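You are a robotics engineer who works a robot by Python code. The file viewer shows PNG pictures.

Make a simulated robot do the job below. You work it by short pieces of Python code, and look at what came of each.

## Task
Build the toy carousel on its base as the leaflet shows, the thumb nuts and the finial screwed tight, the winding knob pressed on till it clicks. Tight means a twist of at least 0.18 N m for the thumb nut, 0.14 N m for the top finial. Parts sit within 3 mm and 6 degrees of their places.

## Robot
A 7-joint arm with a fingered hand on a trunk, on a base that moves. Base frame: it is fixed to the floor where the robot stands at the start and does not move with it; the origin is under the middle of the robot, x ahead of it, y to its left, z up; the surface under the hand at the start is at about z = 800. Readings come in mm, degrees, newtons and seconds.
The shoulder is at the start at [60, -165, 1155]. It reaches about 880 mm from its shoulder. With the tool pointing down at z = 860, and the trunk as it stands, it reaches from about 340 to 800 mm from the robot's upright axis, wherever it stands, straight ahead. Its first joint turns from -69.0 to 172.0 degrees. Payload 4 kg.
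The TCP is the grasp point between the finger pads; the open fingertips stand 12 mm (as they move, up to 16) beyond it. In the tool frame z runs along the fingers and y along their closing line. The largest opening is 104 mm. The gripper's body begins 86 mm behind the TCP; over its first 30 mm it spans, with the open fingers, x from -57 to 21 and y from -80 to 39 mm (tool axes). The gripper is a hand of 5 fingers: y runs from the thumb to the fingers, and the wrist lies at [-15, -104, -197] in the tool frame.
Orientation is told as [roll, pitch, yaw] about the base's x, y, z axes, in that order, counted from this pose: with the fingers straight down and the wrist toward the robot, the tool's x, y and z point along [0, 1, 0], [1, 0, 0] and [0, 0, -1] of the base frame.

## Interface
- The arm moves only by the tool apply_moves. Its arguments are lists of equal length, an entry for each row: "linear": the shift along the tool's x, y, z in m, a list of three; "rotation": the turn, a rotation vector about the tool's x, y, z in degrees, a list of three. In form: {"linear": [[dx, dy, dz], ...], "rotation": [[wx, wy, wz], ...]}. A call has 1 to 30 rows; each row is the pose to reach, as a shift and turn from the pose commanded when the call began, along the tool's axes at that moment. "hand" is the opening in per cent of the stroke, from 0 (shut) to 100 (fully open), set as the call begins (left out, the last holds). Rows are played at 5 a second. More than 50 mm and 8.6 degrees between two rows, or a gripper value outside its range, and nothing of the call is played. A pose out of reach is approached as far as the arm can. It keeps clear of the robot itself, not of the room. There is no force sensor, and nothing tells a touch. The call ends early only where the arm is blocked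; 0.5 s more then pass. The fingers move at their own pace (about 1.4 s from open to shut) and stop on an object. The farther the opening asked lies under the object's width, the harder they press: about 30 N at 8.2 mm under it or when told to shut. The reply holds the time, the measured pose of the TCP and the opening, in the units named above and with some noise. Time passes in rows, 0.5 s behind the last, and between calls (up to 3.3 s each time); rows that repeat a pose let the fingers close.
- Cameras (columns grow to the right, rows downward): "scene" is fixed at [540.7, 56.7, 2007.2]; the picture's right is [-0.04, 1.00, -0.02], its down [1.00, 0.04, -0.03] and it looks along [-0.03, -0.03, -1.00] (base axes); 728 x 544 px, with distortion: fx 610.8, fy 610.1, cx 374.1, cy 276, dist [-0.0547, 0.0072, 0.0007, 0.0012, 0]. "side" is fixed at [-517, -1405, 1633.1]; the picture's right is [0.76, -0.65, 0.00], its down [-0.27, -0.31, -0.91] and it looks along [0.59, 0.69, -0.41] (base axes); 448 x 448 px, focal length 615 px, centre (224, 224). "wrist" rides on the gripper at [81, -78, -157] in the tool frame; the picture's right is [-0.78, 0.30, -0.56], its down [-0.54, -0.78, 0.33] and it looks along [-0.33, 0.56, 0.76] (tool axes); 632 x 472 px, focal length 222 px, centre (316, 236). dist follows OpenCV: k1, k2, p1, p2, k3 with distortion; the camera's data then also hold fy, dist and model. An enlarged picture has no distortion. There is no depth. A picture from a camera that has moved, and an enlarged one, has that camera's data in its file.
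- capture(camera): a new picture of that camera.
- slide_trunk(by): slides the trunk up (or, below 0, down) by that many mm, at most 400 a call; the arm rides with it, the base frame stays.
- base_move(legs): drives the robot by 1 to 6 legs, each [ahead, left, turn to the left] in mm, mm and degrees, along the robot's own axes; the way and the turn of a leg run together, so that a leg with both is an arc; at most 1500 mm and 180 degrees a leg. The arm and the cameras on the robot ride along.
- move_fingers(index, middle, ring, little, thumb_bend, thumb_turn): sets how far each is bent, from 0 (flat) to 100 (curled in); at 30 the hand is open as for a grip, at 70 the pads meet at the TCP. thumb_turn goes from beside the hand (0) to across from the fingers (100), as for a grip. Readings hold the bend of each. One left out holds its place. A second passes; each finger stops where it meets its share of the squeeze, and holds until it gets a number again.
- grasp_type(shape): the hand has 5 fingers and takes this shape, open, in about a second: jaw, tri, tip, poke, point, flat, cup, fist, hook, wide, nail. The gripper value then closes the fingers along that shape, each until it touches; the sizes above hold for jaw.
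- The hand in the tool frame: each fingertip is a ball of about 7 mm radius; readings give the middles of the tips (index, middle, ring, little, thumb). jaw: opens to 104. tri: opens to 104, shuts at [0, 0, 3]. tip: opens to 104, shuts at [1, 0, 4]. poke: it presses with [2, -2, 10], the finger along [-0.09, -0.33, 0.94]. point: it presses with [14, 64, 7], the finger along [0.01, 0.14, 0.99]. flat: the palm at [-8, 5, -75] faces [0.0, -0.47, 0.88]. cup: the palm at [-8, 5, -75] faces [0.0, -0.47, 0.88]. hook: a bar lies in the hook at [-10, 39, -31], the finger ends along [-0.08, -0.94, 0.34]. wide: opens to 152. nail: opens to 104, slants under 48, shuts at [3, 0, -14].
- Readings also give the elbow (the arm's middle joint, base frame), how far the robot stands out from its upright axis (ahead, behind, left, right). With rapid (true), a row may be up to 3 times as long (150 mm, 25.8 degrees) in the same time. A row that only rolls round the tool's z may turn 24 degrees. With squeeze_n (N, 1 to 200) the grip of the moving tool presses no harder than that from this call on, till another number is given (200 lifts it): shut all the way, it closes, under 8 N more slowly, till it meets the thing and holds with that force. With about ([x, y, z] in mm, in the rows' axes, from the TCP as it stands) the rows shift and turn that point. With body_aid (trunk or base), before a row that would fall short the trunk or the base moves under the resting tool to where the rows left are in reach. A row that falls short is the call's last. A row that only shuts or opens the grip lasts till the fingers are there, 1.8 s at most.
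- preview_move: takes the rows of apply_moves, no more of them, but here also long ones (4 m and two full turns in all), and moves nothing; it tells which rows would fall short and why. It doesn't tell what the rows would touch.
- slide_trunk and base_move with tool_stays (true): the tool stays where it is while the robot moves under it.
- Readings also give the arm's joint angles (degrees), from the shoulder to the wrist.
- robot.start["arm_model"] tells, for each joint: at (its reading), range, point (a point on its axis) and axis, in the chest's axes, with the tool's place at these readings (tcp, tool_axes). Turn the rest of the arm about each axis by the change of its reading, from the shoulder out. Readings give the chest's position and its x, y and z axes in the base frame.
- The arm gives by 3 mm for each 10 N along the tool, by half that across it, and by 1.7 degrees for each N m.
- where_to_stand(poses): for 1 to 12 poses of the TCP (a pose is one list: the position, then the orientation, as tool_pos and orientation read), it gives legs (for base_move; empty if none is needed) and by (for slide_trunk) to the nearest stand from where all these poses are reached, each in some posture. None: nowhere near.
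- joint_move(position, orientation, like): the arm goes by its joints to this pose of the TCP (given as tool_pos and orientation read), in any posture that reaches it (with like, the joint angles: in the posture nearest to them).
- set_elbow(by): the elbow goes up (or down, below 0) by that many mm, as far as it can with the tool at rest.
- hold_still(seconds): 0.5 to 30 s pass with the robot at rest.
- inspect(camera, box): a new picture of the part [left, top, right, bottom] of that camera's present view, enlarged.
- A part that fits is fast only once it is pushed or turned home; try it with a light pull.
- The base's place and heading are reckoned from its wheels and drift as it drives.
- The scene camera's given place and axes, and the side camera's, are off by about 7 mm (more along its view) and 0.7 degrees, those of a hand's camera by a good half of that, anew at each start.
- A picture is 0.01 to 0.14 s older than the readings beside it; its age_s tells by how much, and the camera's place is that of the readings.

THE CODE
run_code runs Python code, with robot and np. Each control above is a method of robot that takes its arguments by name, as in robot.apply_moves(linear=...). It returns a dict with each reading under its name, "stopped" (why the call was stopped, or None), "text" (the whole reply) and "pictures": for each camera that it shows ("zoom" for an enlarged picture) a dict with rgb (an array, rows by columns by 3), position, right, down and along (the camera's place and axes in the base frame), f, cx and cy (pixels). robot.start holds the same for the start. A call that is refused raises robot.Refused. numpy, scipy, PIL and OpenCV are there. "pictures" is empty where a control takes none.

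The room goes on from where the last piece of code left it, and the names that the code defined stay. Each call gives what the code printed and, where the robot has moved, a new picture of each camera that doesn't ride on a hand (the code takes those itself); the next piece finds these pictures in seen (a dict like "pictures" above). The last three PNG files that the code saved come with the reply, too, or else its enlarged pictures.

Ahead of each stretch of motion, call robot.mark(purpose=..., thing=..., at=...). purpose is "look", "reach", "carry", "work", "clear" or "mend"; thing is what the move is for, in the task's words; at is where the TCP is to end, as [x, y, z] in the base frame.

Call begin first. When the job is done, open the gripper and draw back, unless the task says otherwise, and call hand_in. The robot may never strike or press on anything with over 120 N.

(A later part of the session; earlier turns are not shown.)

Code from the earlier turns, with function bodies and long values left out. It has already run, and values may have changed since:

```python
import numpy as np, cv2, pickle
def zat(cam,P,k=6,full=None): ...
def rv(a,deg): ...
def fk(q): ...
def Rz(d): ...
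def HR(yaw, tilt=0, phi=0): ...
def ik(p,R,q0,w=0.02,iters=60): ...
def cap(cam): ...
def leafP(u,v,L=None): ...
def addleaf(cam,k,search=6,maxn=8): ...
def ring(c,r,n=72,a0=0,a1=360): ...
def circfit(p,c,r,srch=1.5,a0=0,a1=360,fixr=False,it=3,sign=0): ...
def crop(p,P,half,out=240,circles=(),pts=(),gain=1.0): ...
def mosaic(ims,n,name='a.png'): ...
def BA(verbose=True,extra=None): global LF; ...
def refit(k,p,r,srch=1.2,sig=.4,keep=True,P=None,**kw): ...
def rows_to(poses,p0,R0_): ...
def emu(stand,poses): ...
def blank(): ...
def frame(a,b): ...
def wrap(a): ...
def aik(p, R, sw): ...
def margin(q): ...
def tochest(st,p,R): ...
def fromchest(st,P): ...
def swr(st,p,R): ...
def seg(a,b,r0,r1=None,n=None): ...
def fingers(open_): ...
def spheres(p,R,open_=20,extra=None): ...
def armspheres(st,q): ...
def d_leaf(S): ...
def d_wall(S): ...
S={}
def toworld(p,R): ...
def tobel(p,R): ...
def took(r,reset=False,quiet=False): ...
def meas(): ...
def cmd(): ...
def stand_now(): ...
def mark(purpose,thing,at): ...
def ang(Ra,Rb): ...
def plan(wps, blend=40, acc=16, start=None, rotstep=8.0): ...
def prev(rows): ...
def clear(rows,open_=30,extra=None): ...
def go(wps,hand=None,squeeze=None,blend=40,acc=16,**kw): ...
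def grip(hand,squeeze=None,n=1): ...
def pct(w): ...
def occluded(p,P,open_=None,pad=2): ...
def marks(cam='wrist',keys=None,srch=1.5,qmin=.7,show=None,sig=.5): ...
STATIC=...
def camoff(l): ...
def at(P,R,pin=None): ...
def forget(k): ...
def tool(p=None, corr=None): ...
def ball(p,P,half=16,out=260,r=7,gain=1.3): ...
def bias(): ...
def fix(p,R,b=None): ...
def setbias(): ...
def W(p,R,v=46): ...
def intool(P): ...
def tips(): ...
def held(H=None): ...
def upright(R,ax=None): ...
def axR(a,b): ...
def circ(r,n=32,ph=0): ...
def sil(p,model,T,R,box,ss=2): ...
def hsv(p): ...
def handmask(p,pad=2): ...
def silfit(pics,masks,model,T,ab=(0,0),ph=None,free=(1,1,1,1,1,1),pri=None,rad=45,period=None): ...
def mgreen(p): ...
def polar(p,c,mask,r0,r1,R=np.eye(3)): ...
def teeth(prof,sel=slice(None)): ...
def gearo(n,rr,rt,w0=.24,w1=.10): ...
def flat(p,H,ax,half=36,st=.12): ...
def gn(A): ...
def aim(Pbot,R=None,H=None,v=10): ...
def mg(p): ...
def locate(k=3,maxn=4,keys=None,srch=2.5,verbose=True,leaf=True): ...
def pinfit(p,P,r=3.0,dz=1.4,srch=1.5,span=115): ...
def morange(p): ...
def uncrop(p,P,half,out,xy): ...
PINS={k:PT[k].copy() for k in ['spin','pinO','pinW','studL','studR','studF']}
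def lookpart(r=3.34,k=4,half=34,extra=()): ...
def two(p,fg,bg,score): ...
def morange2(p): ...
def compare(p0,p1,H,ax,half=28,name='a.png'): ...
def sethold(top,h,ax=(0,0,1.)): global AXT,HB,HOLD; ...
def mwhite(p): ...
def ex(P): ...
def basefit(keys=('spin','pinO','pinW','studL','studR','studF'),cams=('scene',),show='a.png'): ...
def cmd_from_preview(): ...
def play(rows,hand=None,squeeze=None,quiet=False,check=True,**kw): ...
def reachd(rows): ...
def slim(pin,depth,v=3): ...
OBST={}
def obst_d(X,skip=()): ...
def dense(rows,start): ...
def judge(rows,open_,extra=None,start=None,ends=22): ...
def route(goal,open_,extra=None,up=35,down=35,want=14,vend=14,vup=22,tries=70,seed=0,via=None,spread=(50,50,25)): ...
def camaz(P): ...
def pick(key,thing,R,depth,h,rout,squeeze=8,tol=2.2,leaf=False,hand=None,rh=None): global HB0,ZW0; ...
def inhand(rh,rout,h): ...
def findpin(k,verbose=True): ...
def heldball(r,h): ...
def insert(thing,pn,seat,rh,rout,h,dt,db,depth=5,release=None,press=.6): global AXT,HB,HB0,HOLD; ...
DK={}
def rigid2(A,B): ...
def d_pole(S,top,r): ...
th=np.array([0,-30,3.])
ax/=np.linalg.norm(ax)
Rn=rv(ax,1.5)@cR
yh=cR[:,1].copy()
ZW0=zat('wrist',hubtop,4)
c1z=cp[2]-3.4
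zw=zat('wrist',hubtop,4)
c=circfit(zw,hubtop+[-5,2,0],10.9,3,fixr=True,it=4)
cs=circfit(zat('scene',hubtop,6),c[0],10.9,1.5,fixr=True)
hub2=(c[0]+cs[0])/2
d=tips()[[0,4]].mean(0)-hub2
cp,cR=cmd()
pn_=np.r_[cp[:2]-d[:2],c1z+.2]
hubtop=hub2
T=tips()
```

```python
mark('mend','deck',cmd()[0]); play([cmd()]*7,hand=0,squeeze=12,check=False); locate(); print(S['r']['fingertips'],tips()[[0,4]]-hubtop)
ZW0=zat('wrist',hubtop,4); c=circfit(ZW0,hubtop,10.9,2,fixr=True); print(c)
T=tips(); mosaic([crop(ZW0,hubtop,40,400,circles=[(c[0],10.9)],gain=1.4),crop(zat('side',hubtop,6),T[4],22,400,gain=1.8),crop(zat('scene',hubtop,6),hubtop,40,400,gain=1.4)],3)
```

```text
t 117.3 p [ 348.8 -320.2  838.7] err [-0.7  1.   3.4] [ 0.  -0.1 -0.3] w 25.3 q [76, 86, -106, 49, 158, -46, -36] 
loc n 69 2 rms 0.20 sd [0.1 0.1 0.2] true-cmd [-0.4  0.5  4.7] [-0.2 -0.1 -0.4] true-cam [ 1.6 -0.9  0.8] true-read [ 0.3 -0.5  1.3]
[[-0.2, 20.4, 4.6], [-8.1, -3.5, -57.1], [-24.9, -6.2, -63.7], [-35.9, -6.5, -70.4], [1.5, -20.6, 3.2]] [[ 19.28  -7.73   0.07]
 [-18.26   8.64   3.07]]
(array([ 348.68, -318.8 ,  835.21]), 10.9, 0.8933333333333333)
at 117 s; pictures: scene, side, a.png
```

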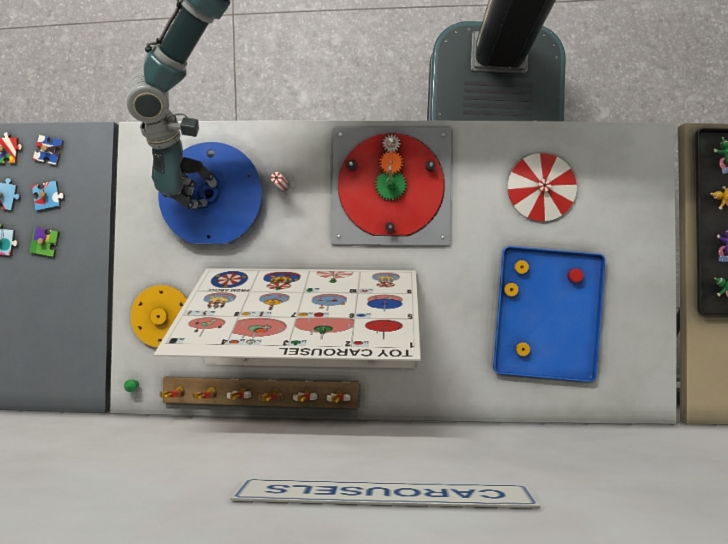

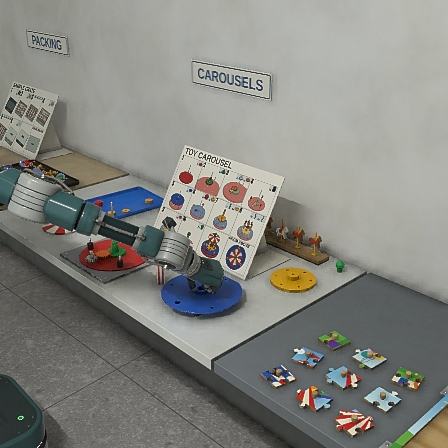

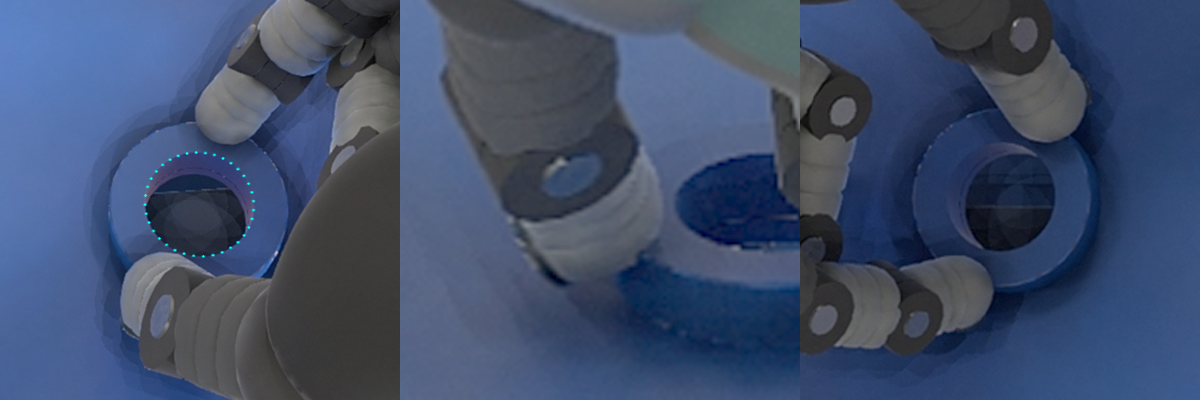

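```python
hubtop=c[0].copy(); sethold(hubtop,0); t1=tool()[0]
cp,cR=cmd(); mark('carry','deck',cp+[0,0,9]); go([(cp+[0,0,9],cR,2.5)]); locate(); print(tool()[0]-t1,S['r']['fingertips'])
zw=zat('wrist',held(),4); c=circfit(zw,held(),10.9,3,fixr=True,it=4); print(c,held())
T=tips(); mosaic([crop(zw,held(),40,400,circles=[(held(),10.9)],gain=1.4),crop(zat('side',hubtop,6),T[4],22,400,gain=1.8),crop(zat('side',hubtop,3.5),hubtop,115,400,circles=[(held()-[0,0,8.4],100)],gain=1.4)],3)
```

```text
t 118.4 p [ 347.4 -320.2  846.2] err [-2.1  1.   1.9] [-0.3 -0.  -0.3] w 20.9 q [77, 86, -106, 51, 155, -46, -34] 
loc n 99 2 rms 0.15 sd [0.1 0.1 0.2] true-cmd [-1.5 -0.7  2.6] [-0.3  0.  -0.4] true-cam [ 1.1  0.3 -0.7] true-read [ 0.7 -1.7  0.7]
[-1.03 -1.16  6.9 ] [[1.5, 15.2, 2.7], [-7.9, -2.6, -58.2], [-24.9, -5.5, -65.3], [-36.9, -6.0, -69.6], [-0.4, -15.0, 1.7]]
(array([ 345.69, -319.96,  842.11]), 10.9, 0.7164179104477612) [ 347.64 -319.98  842.11]
at 118 s; pictures: scene, side, a.png
```

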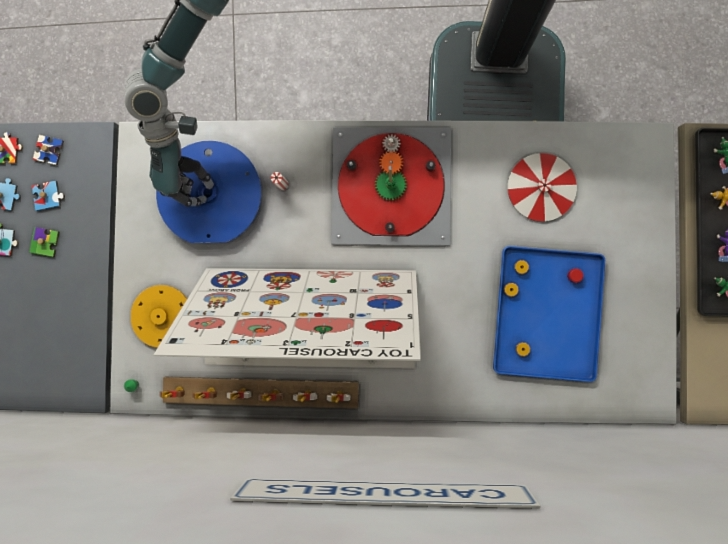

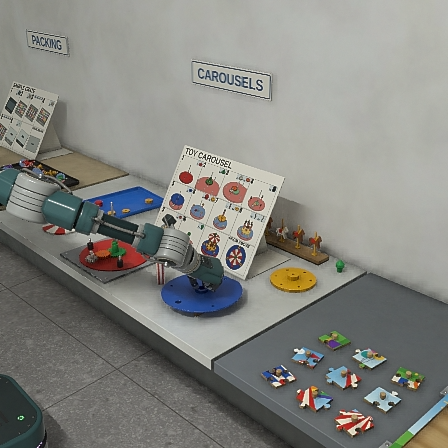

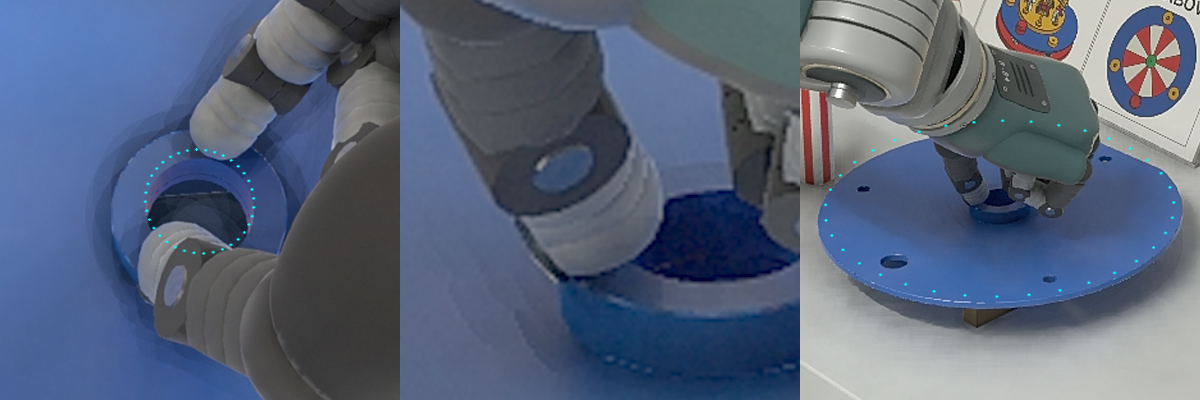

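```python
ST=stand_now(); print(ST,S['r']['joint angles'])
OBST.pop('dhub',None); OBST.pop('deck',None)
hub=np.array([348.5,-318.9,835.2])
for th in(-58,-64):
  for yaw in(65,80,95):
    R=HR(yaw,th); print('tilt',th,'yaw',yaw)
    for nm,P in(('pick',hub),('top',[311,39.5,1000]),('low',[311,39.5,842])):
        p=at(P,R); X=spheres(p,R,30); d=obst_d(X,skip=('green','gdisc','orange','white','wdisc','spL','spR','spF')); k=min(d,key=d.get); s=''
        for sw in(50,75,100):
            q=aik(*tochest(ST,p,R),sw); s+=str(q[0].round().astype(int).tolist()) if q else 'X'
        print('  ',nm,k,round(d[k]),s)
T=tips(); mosaic([crop(zat(c_,T[i],6),T[i],16,260,gain=2) for i in(4,0) for c_ in('side','wrist','scene')],3)
```

```text
(np.float64(-105.95148572711526), np.float64(323.82037202232726), np.float64(0.4307568361372164), np.float64(1148.4475367271734)) [77.1, 86.5, -105.5, 50.6, 154.8, -46.0, -33.7]
tilt -58 yaw 65
   pick col 69 [-11, 52, 39, 64, 106, -64, -143][-24, 63, 29, 64, 132, -53, -151][-39, 75, 21, 64, 163, -45, -166]
   top spin 23 XXX
   low spin 1 [-34, 29, 22, 135, 51, -41, -84][-44, 50, 18, 135, 31, -25, -51][-58, 72, 20, 135, -18, -22, 10]
tilt -58 yaw 80
   pick col 76 [4, 59, 28, 43, 112, -82, -160][-3, 68, 10, 43, 136, -75, -165][-2, 77, -14, 43, 162, -70, -173]
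   top spin 23 [-25, 46, 44, 139, 84, -62, -83][-55, 61, 59, 139, 91, -38, -82][-106, 67, 95, 139, 105, -15, -89]
   low spin 1 [-31, 30, 29, 128, 79, -51, -111][-44, 50, 25, 128, 85, -28, -106][-64, 69, 30, 128, 95, -5, -106]
tilt -58 yaw 95
   pick col 84 XXX
   top spin 23 [-22, 49, 44, 130, 103, -69, -102][-53, 63, 58, 130, 117, -47, -111][-107, 69, 96, 130, 147, -30, -136]
   low spin 1 [-26, 34, 31, 119, 95, -64, -127][-40, 53, 26, 119, 110, -43, -133][-62, 71, 32, 119, 142, -24, -157]
tilt -64 yaw 65
   pick col 68 [-12, 50, 40, 65, 111, -62, -150][-25, 61, 29, 65, 137, -50, -160][-39, 73, 21, 65, 170, -44, -176]
   top spin 23 XXX
   low spin 6 [-36, 26, 21, 134, 51, -34, -92][-45, 48, 15, 134, 20, -19, -48][-55, 69, 13, 134, -36, -23, 20]
tilt -64 yaw 80
   pick col 76 [2, 58, 30, 43, 116, -81, -166][-5, 66, 12, 43, 141, -74, -172][-6, 75, -11, 43, 167, -70, 179]
   top spin 23 [-28, 42, 45, 140, 84, -57, -90][-55, 57, 56, 140, 89, -33, -88][-101, 65, 87, 140, 103, -9, -95]
   low spin 6 [-33, 27, 29, 127, 83, -46, -121][-45, 47, 23, 127, 91, -24, -119][-61, 67, 25, 127, 174, -3, 168]
tilt -64 yaw 95
   pick col 84 XXX
   top spin 23 [-25, 46, 45, 130, 104, -65, -109][-54, 60, 57, 130, 120, -43, -120][-102, 67, 88, 130, 154, -27, -150]
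   low spin 6 [-28, 31, 31, 119, 99, -61, -136][-41, 50, 26, 119, 116, -40, -144][-60, 69, 28, 119, 153, -24, -174]
at 118 s; pictures: a.png
```

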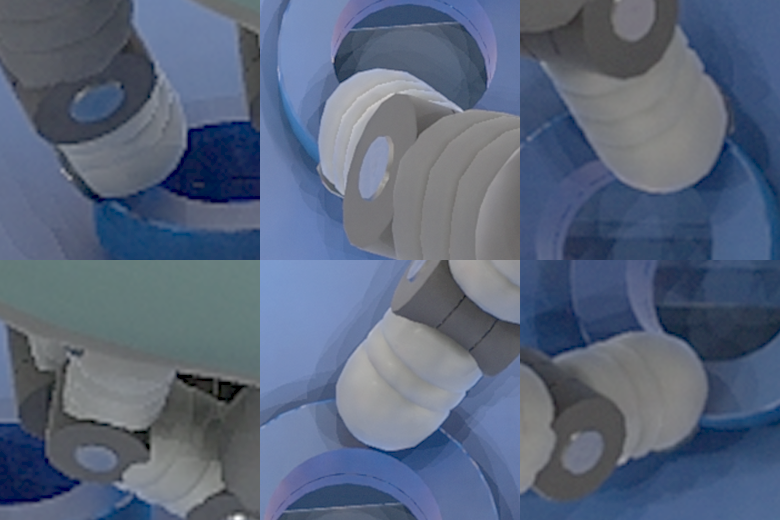

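```python
Rn=HR(81,-64); cp,cR=cmd(); hov=at(hub+[0,0,60],Rn)
OBST['deck']=(np.r_[hub[:2],827],100); OBST['dhub']=(hub,18)
rows=plan([(cp+[0,0,70],cR,25),(hov+[0,0,20],Rn),(at(hub+[0,0,20],Rn),Rn)],blend=30); print(len(rows),prev(rows))
def jpath(q0,q1,st,open_=50,extra=None,n=25):
    w=(1e9,''); lo=1e9; T=[]
    for s in np.linspace(0,1,n):
        q=q0+(q1-q0)*s; t,R,P,A=fk(q); t=fromchest(st,t); R=Rz(st[2])@R; X=np.vstack([spheres(t,R,open_,extra),armspheres(st,q)]); d=obst_d(X); k=min(d,key=d.get); T.append(t)
        if d[k]<w[0]: w=(round(d[k]),k)
        lo=min(lo,(X[:,2]-X[:,3]).min())
    return w,round(lo),np.array(T)[[n//4,n//2,3*n//4]].round(0).tolist()
qn=np.array(S['r']['joint angles'])
for up in(60,):
    q0,e=ik(*tochest(ST,cp+[0,0,up],cR),qn)
    for h in(60,100):
      for sw in(60,80,100):
        q1=aik(*tochest(ST,at(hub+[0,0,h],Rn),Rn),sw)[1]; print(up,h,sw,q1.round(),jpath(q0,q1,ST))
blank()
```

```text
23 every row is in reach
60 60 60 [ -7.  64.  30.  51. -54.  79.  20.] ((51, 'dhub'), 872, [[432.0, -440.0, 956.0], [496.0, -432.0, 1060.0], [481.0, -346.0, 1048.0]])
60 60 80 [-17.  72.  20.  51. -34.  73.  13.] ((51, 'dhub'), 872, [[401.0, -447.0, 926.0], [457.0, -461.0, 1007.0], [457.0, -378.0, 1008.0]])
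60 60 100 [-26.  80.  12.  51. -14.  69.   5.] ((47, 'deck'), 872, [[368.0, -455.0, 903.0], [409.0, -490.0, 969.0], [426.0, -411.0, 979.0]])
60 100 60 [-11.  67.  35.  54. -54.  79.  25.] ((56, 'dhub'), 891, [[432.0, -437.0, 959.0], [495.0, -427.0, 1073.0], [476.0, -338.0, 1075.0]])
60 100 80 [-25.  74.  30.  54. -34.  72.  18.] ((53, 'dhub'), 885, [[400.0, -444.0, 929.0], [454.0, -457.0, 1018.0], [452.0, -373.0, 1033.0]])
60 100 100 [-49.  82.  36.  54. -13.  69.   9.] ((48, 'deck'), 875, [[368.0, -452.0, 904.0], [406.0, -486.0, 976.0], [420.0, -409.0, 1002.0]])
at 118 s; pictures: scene, side, a.png
```

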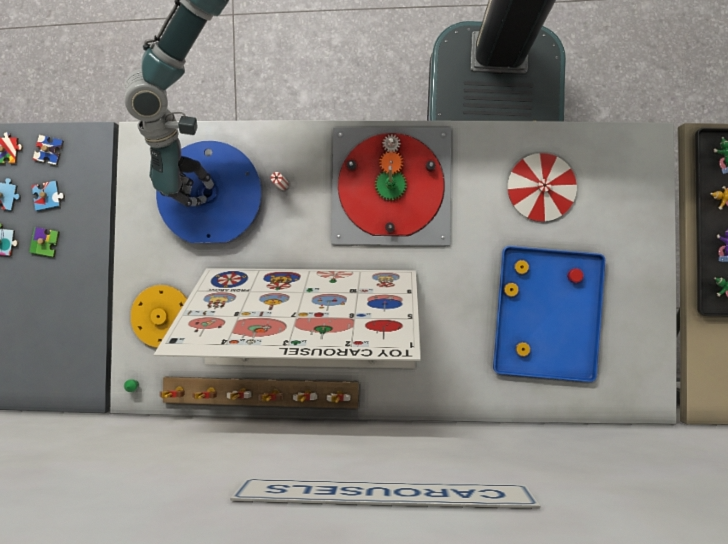

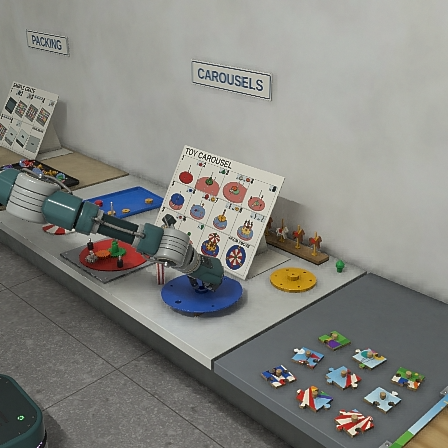

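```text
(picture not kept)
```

```python
sp=PINS['spin']
seq=[(cp+[0,0,50],cR),(hov,Rn),(at(hub,Rn),Rn),(at(hub+[0,0,90],Rn),Rn),(at([320,-80,1003],Rn),Rn),(at([sp[0],sp[1],1003],Rn),Rn),(at([sp[0],sp[1],920],Rn),Rn),(at([sp[0],sp[1],842],Rn),Rn),(at([sp[0],sp[1],1003],Rn),Rn)]
print(prev(seq))
X=spheres(at([sp[0],sp[1],842.3],Rn),Rn,30); print({k:round(v) for k,v in obst_d(X).items() if v<30})
rows=plan([(cp+[0,0,45],cR,20),(at(hub+[0,0,55],Rn),Rn),(at(hub+[0,0,20],Rn),Rn,12)],blend=[22,16]); print(len(rows),judge(rows,50))
if 'every' in prev(seq):
    mark('mend','deck',rows[-1][0]); play(rows,hand=pct(50)); locate()
    cs=circfit(zat('scene',hub,6),hub,10.9,3,fixr=True,it=4); print(cs,tips()[[0,4]]-cs[0],S['r']['fingertips'],S['r']['elbow'])
mosaic([crop(zat('wrist',hub,4),hub,50,400,gain=1.4),crop(zat('scene',hub,5),hub,70,400,gain=1.4),crop(zat('side',hub,6),hub+[0,0,15],50,400,gain=1.4)],3)
```

```text
every row is in reach
{'spin': 6, 'studL': 22, 'green': 3, 'gdisc': 15, 'orange': 14, 'white': 13, 'wdisc': 28, 'spL': 23}
22 ((34.0, 'dhub'), 584, 625, np.float64(84.63291994881926))
t 126.6 p [ 343.4 -319.6  857.3] err [-2.4 -1.4  0.7] [ 0.1 -0.  -0.3] w 47.5 q [5, 55, 40, 47, 104, -87, -161] 
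loc n 120 0 rms 0.95 sd [0.4 0.3 0.3] true-cmd [-0.9 -0.4  1.6] [ 0.2 -0.1 -0.3] true-cam [1.7 1.1 1.3] true-read [1.4 1.  0.9]
(array([ 348.09, -320.36,  835.2 ]), 10.9, 0.927710843373494) [[  5.37  32.5   21.36]
 [ -6.4  -30.93  21.59]] [[0.0, 31.7, 4.0], [-7.8, -3.0, -46.6], [-25.4, -6.7, -54.4], [-37.4, -8.4, -61.7], [0.2, -32.8, 2.6]] [-12.5, -123.1, 967.8]
at 127 s; pictures: scene, side, a.png
```

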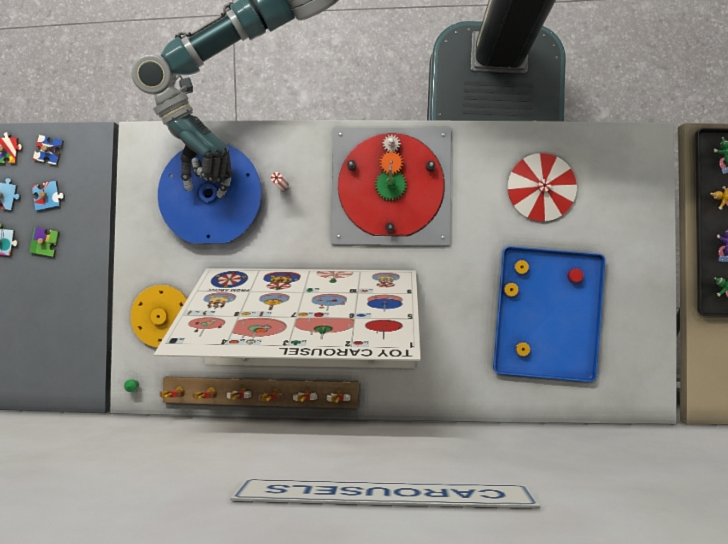

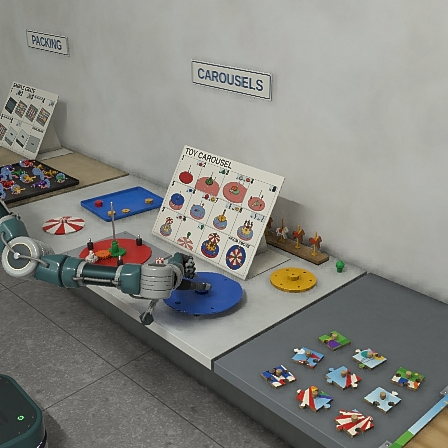

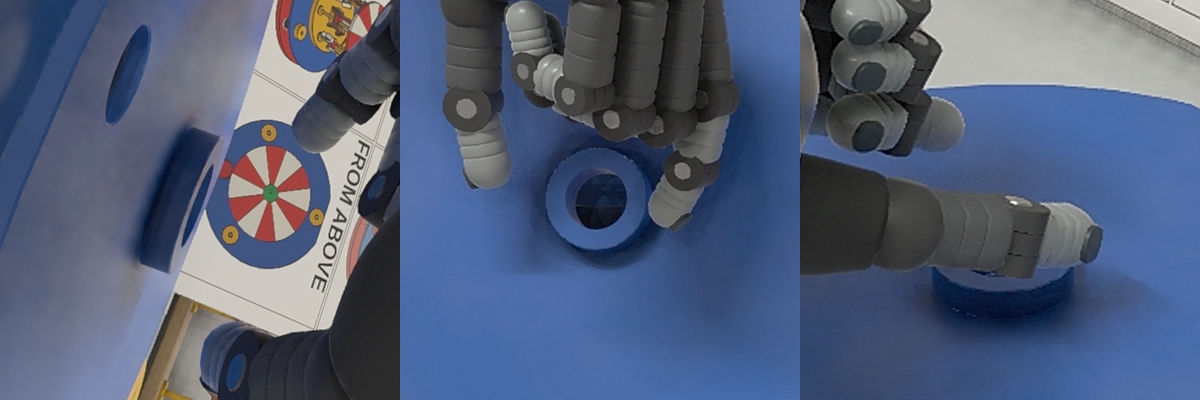

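```python
hubtop=cs[0].copy(); S['bias']=(np.array([-.9,-.4,1.6]),np.eye(3)); PIN=np.array([0,-.5,3.4])
w=W(at([hubtop[0],hubtop[1],834.4],Rn),Rn,6); mark('mend','deck',w[0]); go([w],acc=3); locate(); T=tips(); print(T[[0,4]]-hubtop,S['r']['fingertips'])
zw=zat('wrist',hubtop,4)
mosaic([crop(zw,hubtop,45,520,circles=[(hubtop,17.8),(hubtop-[0,0,8.4],17.8)],pts=[T[0],T[4]],gain=1.7),crop(zat('scene',hubtop,6),hubtop,50,400,pts=[T[0],T[4]],gain=1.4)],2)
```

```text
t 128.2 p [ 344.8 -319.1  836.7] err [-1.3 -0.1  2.4] [ 0.1 -0.  -0.3] w 47.5 q [7, 54, 38, 42, 104, -87, -165] 
loc n 64 0 rms 0.31 sd [0.5 0.3 0.4] true-cmd [-0.6 -0.5  2.3] [ 0.2 -0.2 -0.3] true-cam [1.6 1.3 1.8] true-read [ 0.7 -0.4 -0. ]
[[  6.07  31.54  -0.21]
 [ -5.72 -31.89   0.01]] [[0.0, 31.7, 4.0], [-7.8, -3.0, -46.6], [-25.4, -6.7, -54.4], [-37.4, -8.4, -61.7], [0.2, -32.8, 2.6]]
at 128 s; pictures: scene, side, a.png
```

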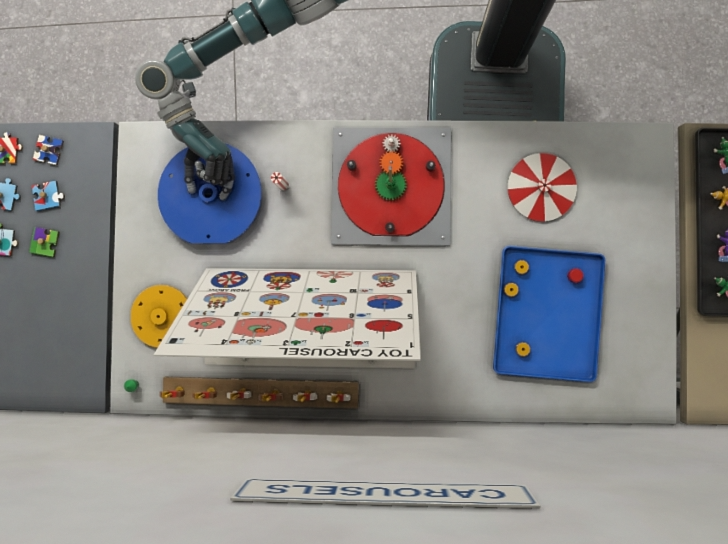

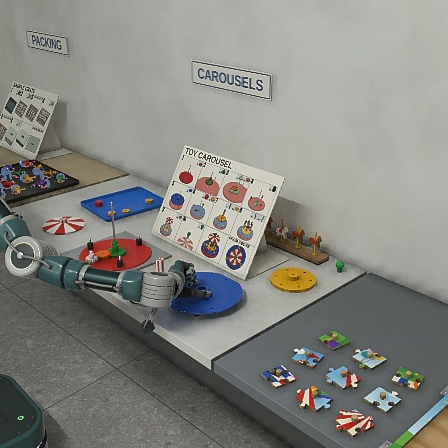

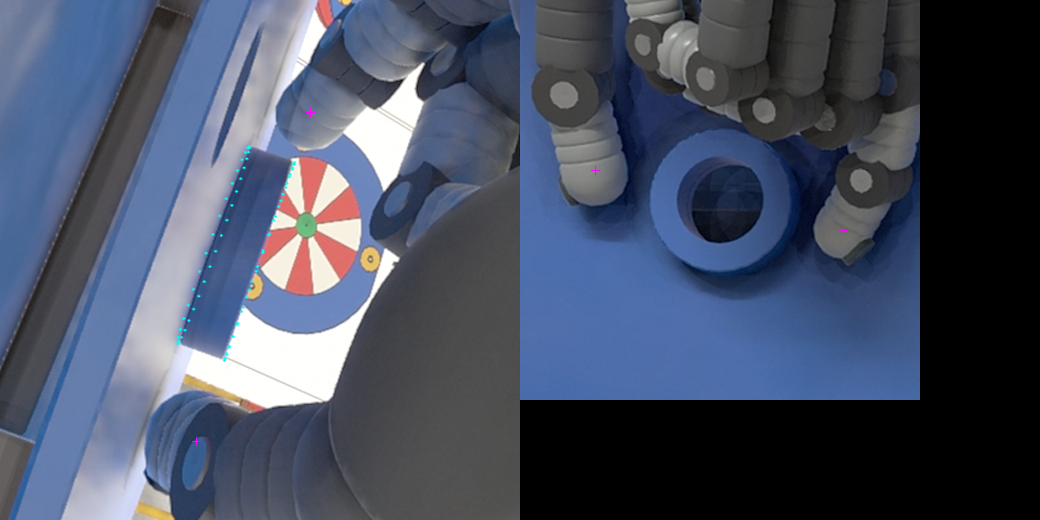

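```python
cp,cR=cmd(); yh=cR[:,1]; ax=np.cross([0,0,1.],yh); ax/=np.linalg.norm(ax); R2=rv(ax,1.0)@cR; print((R2-cR)@[0,30,0])
pn_=cp+[0,0,-1.6]; mark('mend','deck',pn_); play([(pn_,R2)]*2,quiet=True); play([cmd()]*7,hand=0,squeeze=14,check=False); locate(); T=tips(); print(T[[0,4]]-hubtop,S['r']['fingertips'])
zs_=zat('scene',hubtop,6); cs=circfit(zs_,hubtop,10.9,3,fixr=True,it=4); print(cs); hubtop=cs[0]; ZW0=zat('wrist',hubtop,4)
im0=crop(ZW0,hubtop,40,400,pts=[T[0],T[4]],gain=1.7); sethold(hubtop,0)
cp,cR=cmd(); mark('carry','deck',cp+[0,0,11]); go([(cp+[0,0,11],cR,2.5)]); locate(); print(held(),S['r']['fingertips'])
zw=zat('wrist',held(),4); T=tips()
mosaic([im0,crop(zw,held(),40,400,circles=[(held(),17.8)],pts=[T[0],T[4]],gain=1.7),crop(zat('side',hubtop,3.5),hubtop,115,400,circles=[(held()-[0,0,8.4],100)],gain=1.4)],3)
```

```text
[-0.   -0.   -0.52]
t 130.6 p [ 343.8 -320.   834.2] err [-2.3 -1.   1.5] [ 0.  -0.1 -0.4] w 29.0 q [6, 54, 38, 44, 103, -86, -165] 
loc n 65 0 rms 0.51 sd [0.4 0.3 0.3] true-cmd [-0.9 -0.6  2.9] [-0.  -0.2 -0.3] true-cam [ 2.3 -0.2  0.3] true-read [1.4 0.4 1.4]
[[  3.78  21.1   -1.49]
 [ -3.82 -22.23  -0.61]] [[-0.1, 21.2, 3.7], [-8.3, -2.9, -55.7], [-24.7, -7.4, -63.7], [-36.0, -6.4, -69.2], [0.0, -22.8, 3.2]]
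(array([ 347.5 , -320.24,  835.2 ]), 10.9, 0.9418604651162791)
t 132.1 p [ 344.2 -318.5  844.7] err [-1.8  0.5  1. ] [ 0.  -0.1 -0.4] w 29.0 q [5, 54, 39, 46, 104, -86, -163] 
loc n 66 0 rms 0.72 sd [0.4 0.3 0.4] true-cmd [-1.7  0.5  2.7] [-0.1 -0.2 -0.3] true-cam [0.5 1.7 1.6] true-read [0.1 0.1 1.7]
[ 346.72 -319.07  845.97] [[-0.1, 21.2, 3.7], [-7.6, -2.8, -59.2], [-25.2, -3.5, -65.9], [-36.4, -4.9, -69.4], [-0.3, -21.5, 2.7]]
at 132 s; pictures: scene, side, a.png
```

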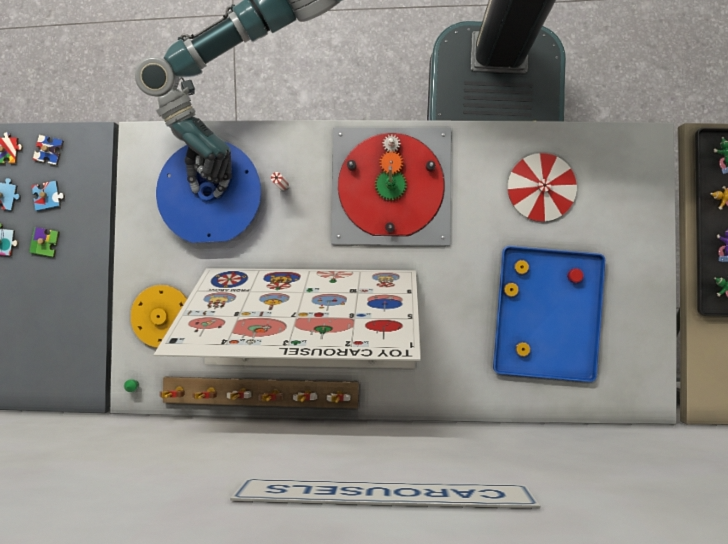

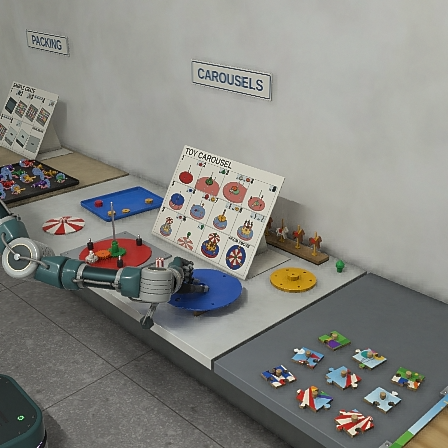

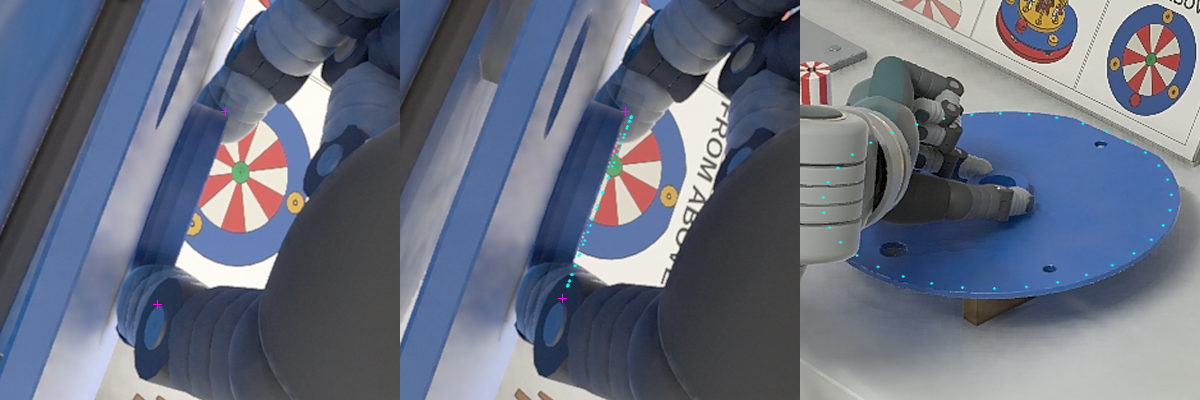

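```python
OBST.pop('deck',None); OBST.pop('dhub',None)
S['bias']=(np.array([-1.,0,1.5]),np.eye(3)); cp,cR=cmd(); off=held()-tool()[0]
def hubat(P): return np.asarray(P,float)-off-S['bias'][0]
rows=plan([(cp+[0,0,90],cR,20),(hubat([322,-105,1003]),cR,32),(hubat([sp[0],sp[1],1003]),cR,28)],blend=[40,40],acc=7); print(len(rows),prev(rows),reachd(rows))
for k,r_ in(('col',11),('spin',3)):
    P=OBST[k][0]; print(k,min(np.hypot(max(np.linalg.norm((p+off)[:2]-P[:2])-104-r_,0),max((p+off)[2]-12.4-P[2],0)) for p,R in dense(rows,cmd())))
mark('carry','deck',rows[-1][0]); play(rows); locate()
DKL={k:DK[k]-np.array([353.85,-321.12,835.21]) for k in DK}
def deckfit(hz,guess,yaw=0,cams=('scene',),srch=3):
    out={}; ims=[]; f=cap('scene')
    for k,r in dict(hub=10.9,dL=3.9,dF=3.9,dR=3.9,dW=7.7).items():
        P=np.r_[guess[:2],hz]+(Rz(yaw)@DKL[k] if k!='hub' else 0); p=zat('scene',P,6,f); c,rr,q=circfit(p,P,r,srch,fixr=True,it=4); out[k]=(c,q); ims.append(crop(p,c,r*1.5+5,200,circles=[(c,r)],gain=1.4)); print(k,c.round(1),round(q,2),end=' | ')
    print(); return out,ims
df,ims=deckfit(held()[2],held(),yaw=1); print(held(),sp)
ims+=[crop(zat('side',held(),3.2),held()-[0,0,10],125,400,circles=[(held()-[0,0,8.4],104)],gain=1.3),crop(zat('wrist',held(),4),held(),40,400,gain=1.7)]
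mosaic([np.vstack([np.hstack(ims[:3]),np.hstack(ims[3:5]+[ims[0]*0])])],1,'a.png'); mosaic(ims[5:],2,'b.png')
```

```text
20 every row is in reach (267, 628)
col 30.302163066951266
spin 15.32066356984376
t 137.4 p [ 309.5   40.9 1001.4] err [-0.2  0.8 -0.5] [-0.2 -0.1 -0.2] w 28.1 q [-19, 37, 44, 140, 82, -67, -92] 
loc n 167 2 rms 0.36 sd [0.1 0.3 0.3] true-cmd [-0.7  1.3  1.3] [-0.1 -0.3 -0.3] true-cam [0.2 0.4 1.4] true-read [-0.6  0.6  1.8]
hub [ 311.4   40.8 1002.8] 0.98 | dL [267.4 114.8 994.5] 0.82 | dF [396.8  49.4 994.7] 0.54 | dR [284.1 -39.8 994.2] 0.69 | dW [231.7  33.  994.2] 0.66 | 
[ 311.35   40.87 1002.85] [311.09  39.53 973.69]
at 137 s; pictures: scene, side, a.png, b.png
```

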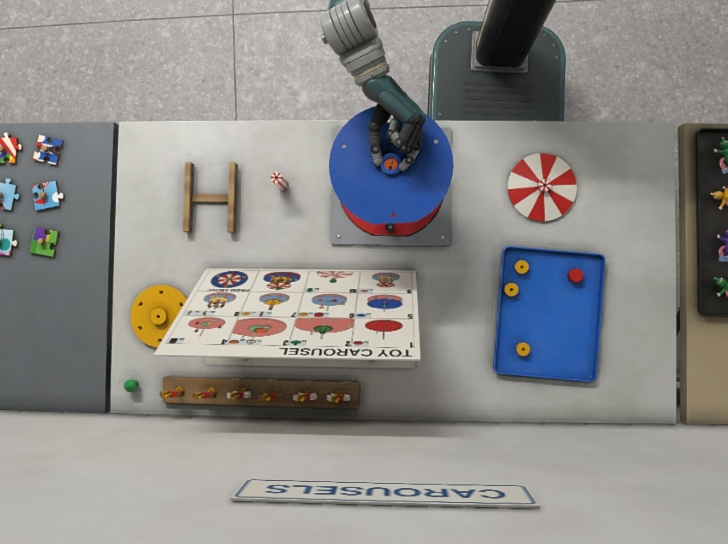

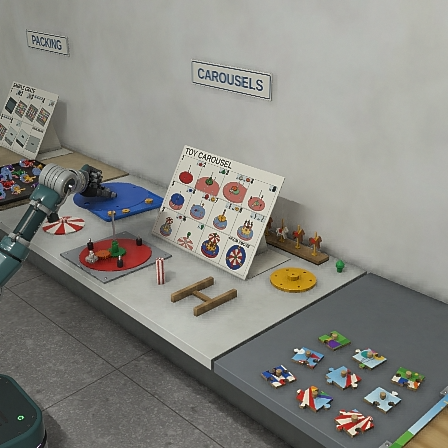

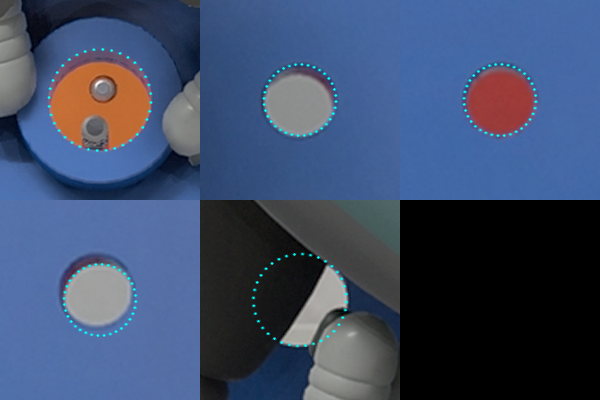

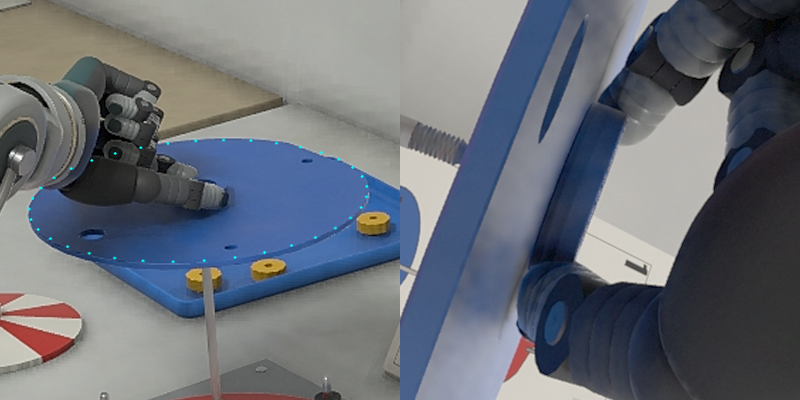

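```python
sethold(np.array([311.4,40.8,1002.8]),0); S['bias']=(np.array([-.5,.6,1.3]),bias()[1]); Rq=upright(Rz(-3.4)@tool()[1])
ws=[aim([sp[0],sp[1],975],Rq,v=10),aim([sp[0],sp[1],868.5],Rq,v=18)]; rows=plan(ws,blend=10,acc=5); mark('carry','deck',rows[-1][0]); play(rows); locate()
df,ims=deckfit(held()[2],held(),yaw=0); print(held())
A=[df[k][0] for k in('dL','dF','dR','hub')]; B=[PINS[k] for k in('studL','studF','studR','spin')]; th,t_,res=rigid2(A,B); print(th,(np.mean(B,0)-np.mean(A,0))[:2],res.round(1).tolist())
zw=zat('wrist',held(),2.6)
mosaic(ims[:4],4,'a.png'); mosaic([crop(zat('side',held(),3.2),held()-[0,0,10],125,440,circles=[(held()-[0,0,8.4],104)],gain=1.3),crop(zw,held()-[0,0,12],70,440,gain=1.7)],2,'b.png')
```

```text
t 140.3 p [307.9  39.7 867.7] err [-1.3 -0.   0.1] [ 0.1 -0.1  0. ] w 28.1 q [-28, 21, 33, 132, 76, -55, -116] 
loc n 157 0 rms 0.53 sd [0.2 0.3 0.3] true-cmd [-2.  -0.3  1.1] [ 0.1 -0.2  0. ] true-cam [ 0.4 -0.   0.8] true-read [-0.8 -0.3  1.1]
hub [310.   38.7 868.3] 0.91 | dL [269.8 114.2 860. ] 0.6 | dF [395.7  43.3 860.2] 0.55 | dR [277.7 -41.5 859.7] 0.86 | dW [230.2  34.5 859.7] 0.56 | 
[309.58  38.63 868.35]
-0.6555314550940978 [1.16 0.93] [[0.3, -0.3], [-0.1, 0.3], [-0.2, -0.2], [0.0, 0.1]]
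at 140 s; pictures: scene, side, a.png, b.png
```

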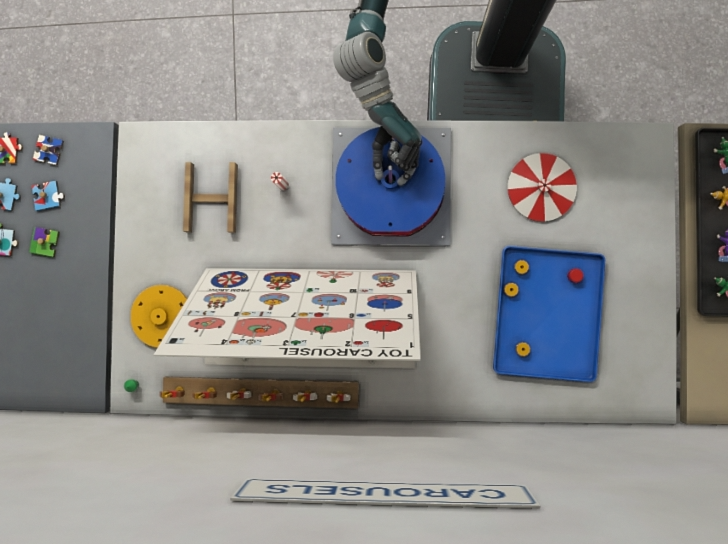

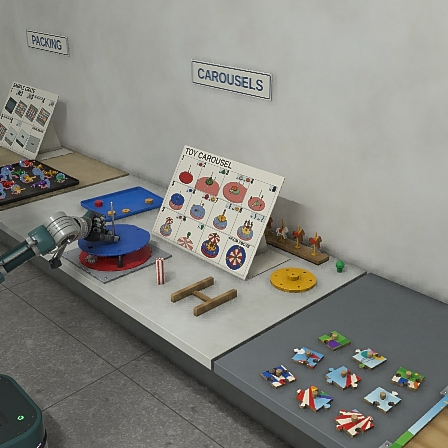

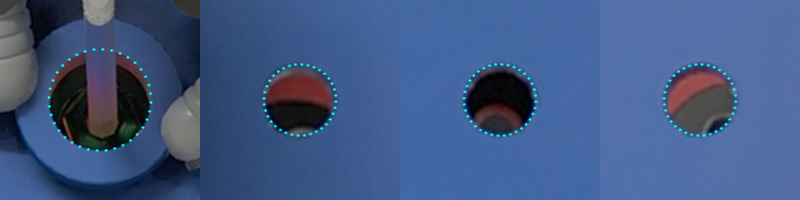

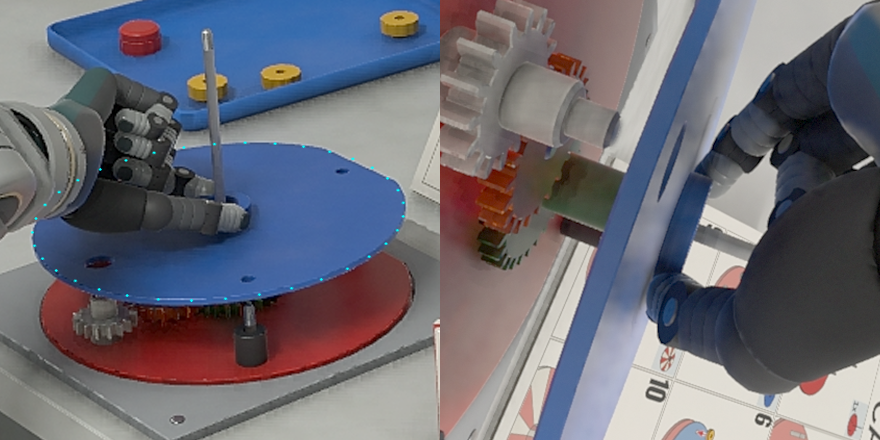

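```python
def deckerr():
    df,ims=deckfit(held()[2],held(),yaw=0,srch=2); A=[df[k][0] for k in('dL','dF','dR')]; B=[PINS[k] for k in('studL','studF','studR')]; th,t_,res=rigid2(A,B); d=(np.mean(B,0)-np.mean(A,0))[:2]; print('turn',round(th,2),'shift',d,'z',held()[2].round(1)); return th,d,ims
def nudge(d,dz,th=0,v=3,thing=None,pivot=None,purpose='carry'):
    cp,cR=cmd(); pv=(held() if pivot is None else pivot)-tool()[0]; R=Rz(th)@cR; p=cp+pv-Rz(th)@pv+[d[0],d[1],dz]
    if thing: mark(purpose,thing,p)
    first=p-[0,0,dz*.55]
    go([(first,R,v),(p,R,v)] if abs(dz)>4 else [(p,R,v)],blend=1.5,quiet=True)
nudge([1.2,.9],858.3-held()[2],-.65,thing='deck'); locate(); th,d,ims=deckerr(); mosaic(ims[:4],4)
```

```text
loc n 87 0 rms 0.20 sd [0.3 0.4 0.4] true-cmd [-0.5  0.8  1. ] [-0.3 -0.2 -0.3] true-cam [0.5 0.2 1.7] true-read [0.6 0.2 0.3]
hub [312.5  40.8 858.2] 0.9 | dL [273.5 116.9 849.8] 0.75 | dF [398.4  43.8 850. ] 0.84 | dR [278.7 -39.1 849.5] 0.93 | dW [232.   38.  849.5] 0.53 | 
turn 0.32 shift [-1.29 -0.91] z 858.2
at 141 s; pictures: scene, side, a.png
```

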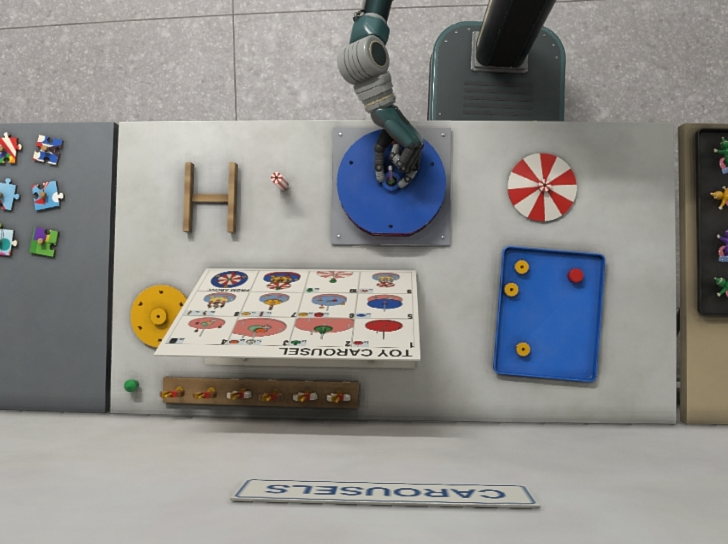

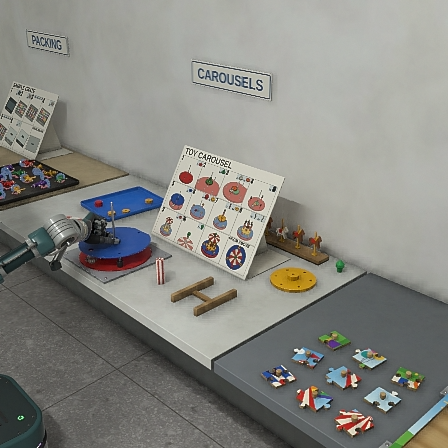

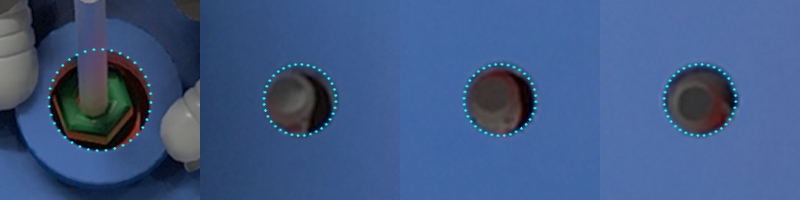

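```python
nudge([-.75,-.55],-6.5,.15,v=2.5,thing='deck'); locate(); th,d,ims=deckerr()
mosaic(ims[:4],4); mosaic([crop(zat('side',held(),3.2),held()-[0,0,10],125,440,circles=[(held()-[0,0,8.4],104)],gain=1.3),crop(zat('wrist',held(),4),held(),40,400,gain=1.7)],2,'b.png')
```

```text
loc n 93 0 rms 0.18 sd [0.3 0.4 0.4] true-cmd [-0.6  0.8  1.2] [-0.3 -0.2 -0.4] true-cam [1.  0.7 0.6] true-read [ 0.5 -0.4  0.8]
hub [311.4  40.1 851.9] 0.88 | dL [272.2 116.7 843.5] 0.74 | dF [397.2  42.9 843.7] 0.98 | dR [277.8 -39.2 843.2] 0.69 | dW [231.   37.6 843.2] 0.57 | 
turn 0.4 shift [-0.17 -0.52] z 851.9
at 142 s; pictures: scene, side, a.png, b.png
```

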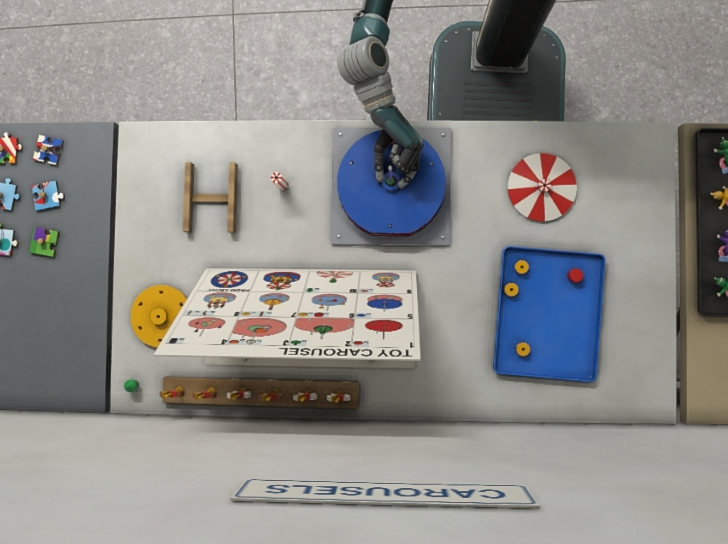

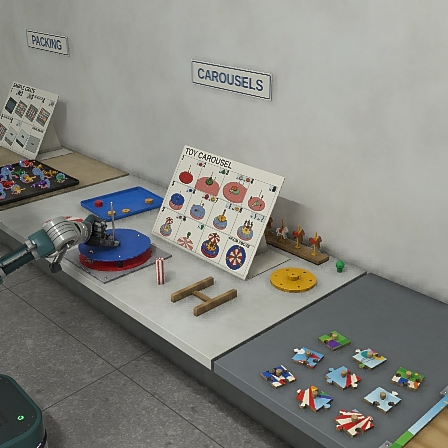

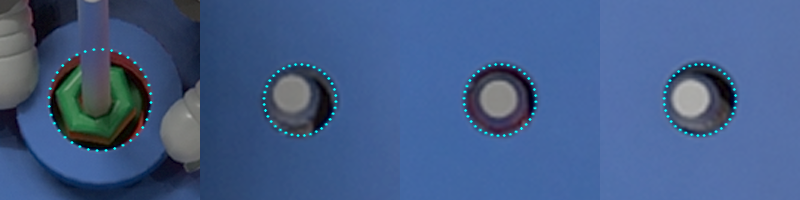

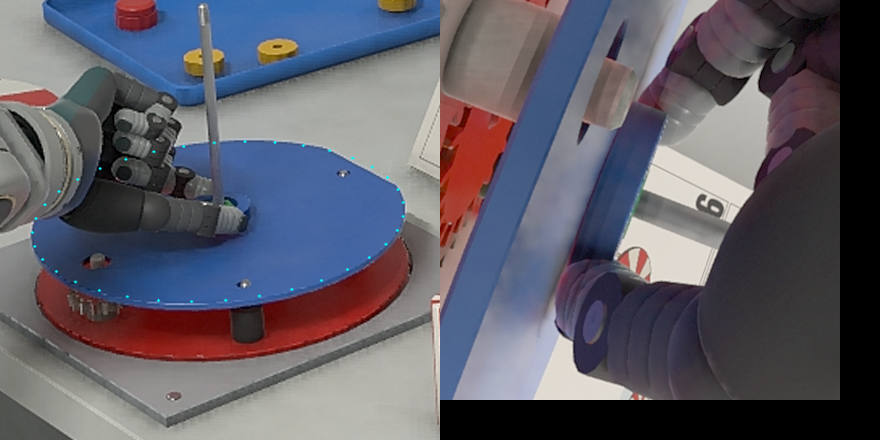

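```python
nudge([-.15,-.45],-10.6,.35,v=2.5,thing='deck'); locate(); print(held())
pd=zat('side',held(),3.2)
mosaic([crop(pd,held()-[0,0,10],125,520,circles=[(np.r_[sp[:2],833.6],104)],gain=1.3),crop(zat('wrist',held(),2.6),held()-[0,0,10],70,520,gain=1.7)],2,'a.png')
```

```text
loc n 94 0 rms 0.23 sd [0.3 0.4 0.3] true-cmd [-0.5  0.9  2.2] [-0.2 -0.2 -0.3] true-cam [ 1.2 -0.3 -0.1] true-read [-0.2  0.7  0.4]
[311.43  39.68 842.28]
at 144 s; pictures: scene, side, a.png
```

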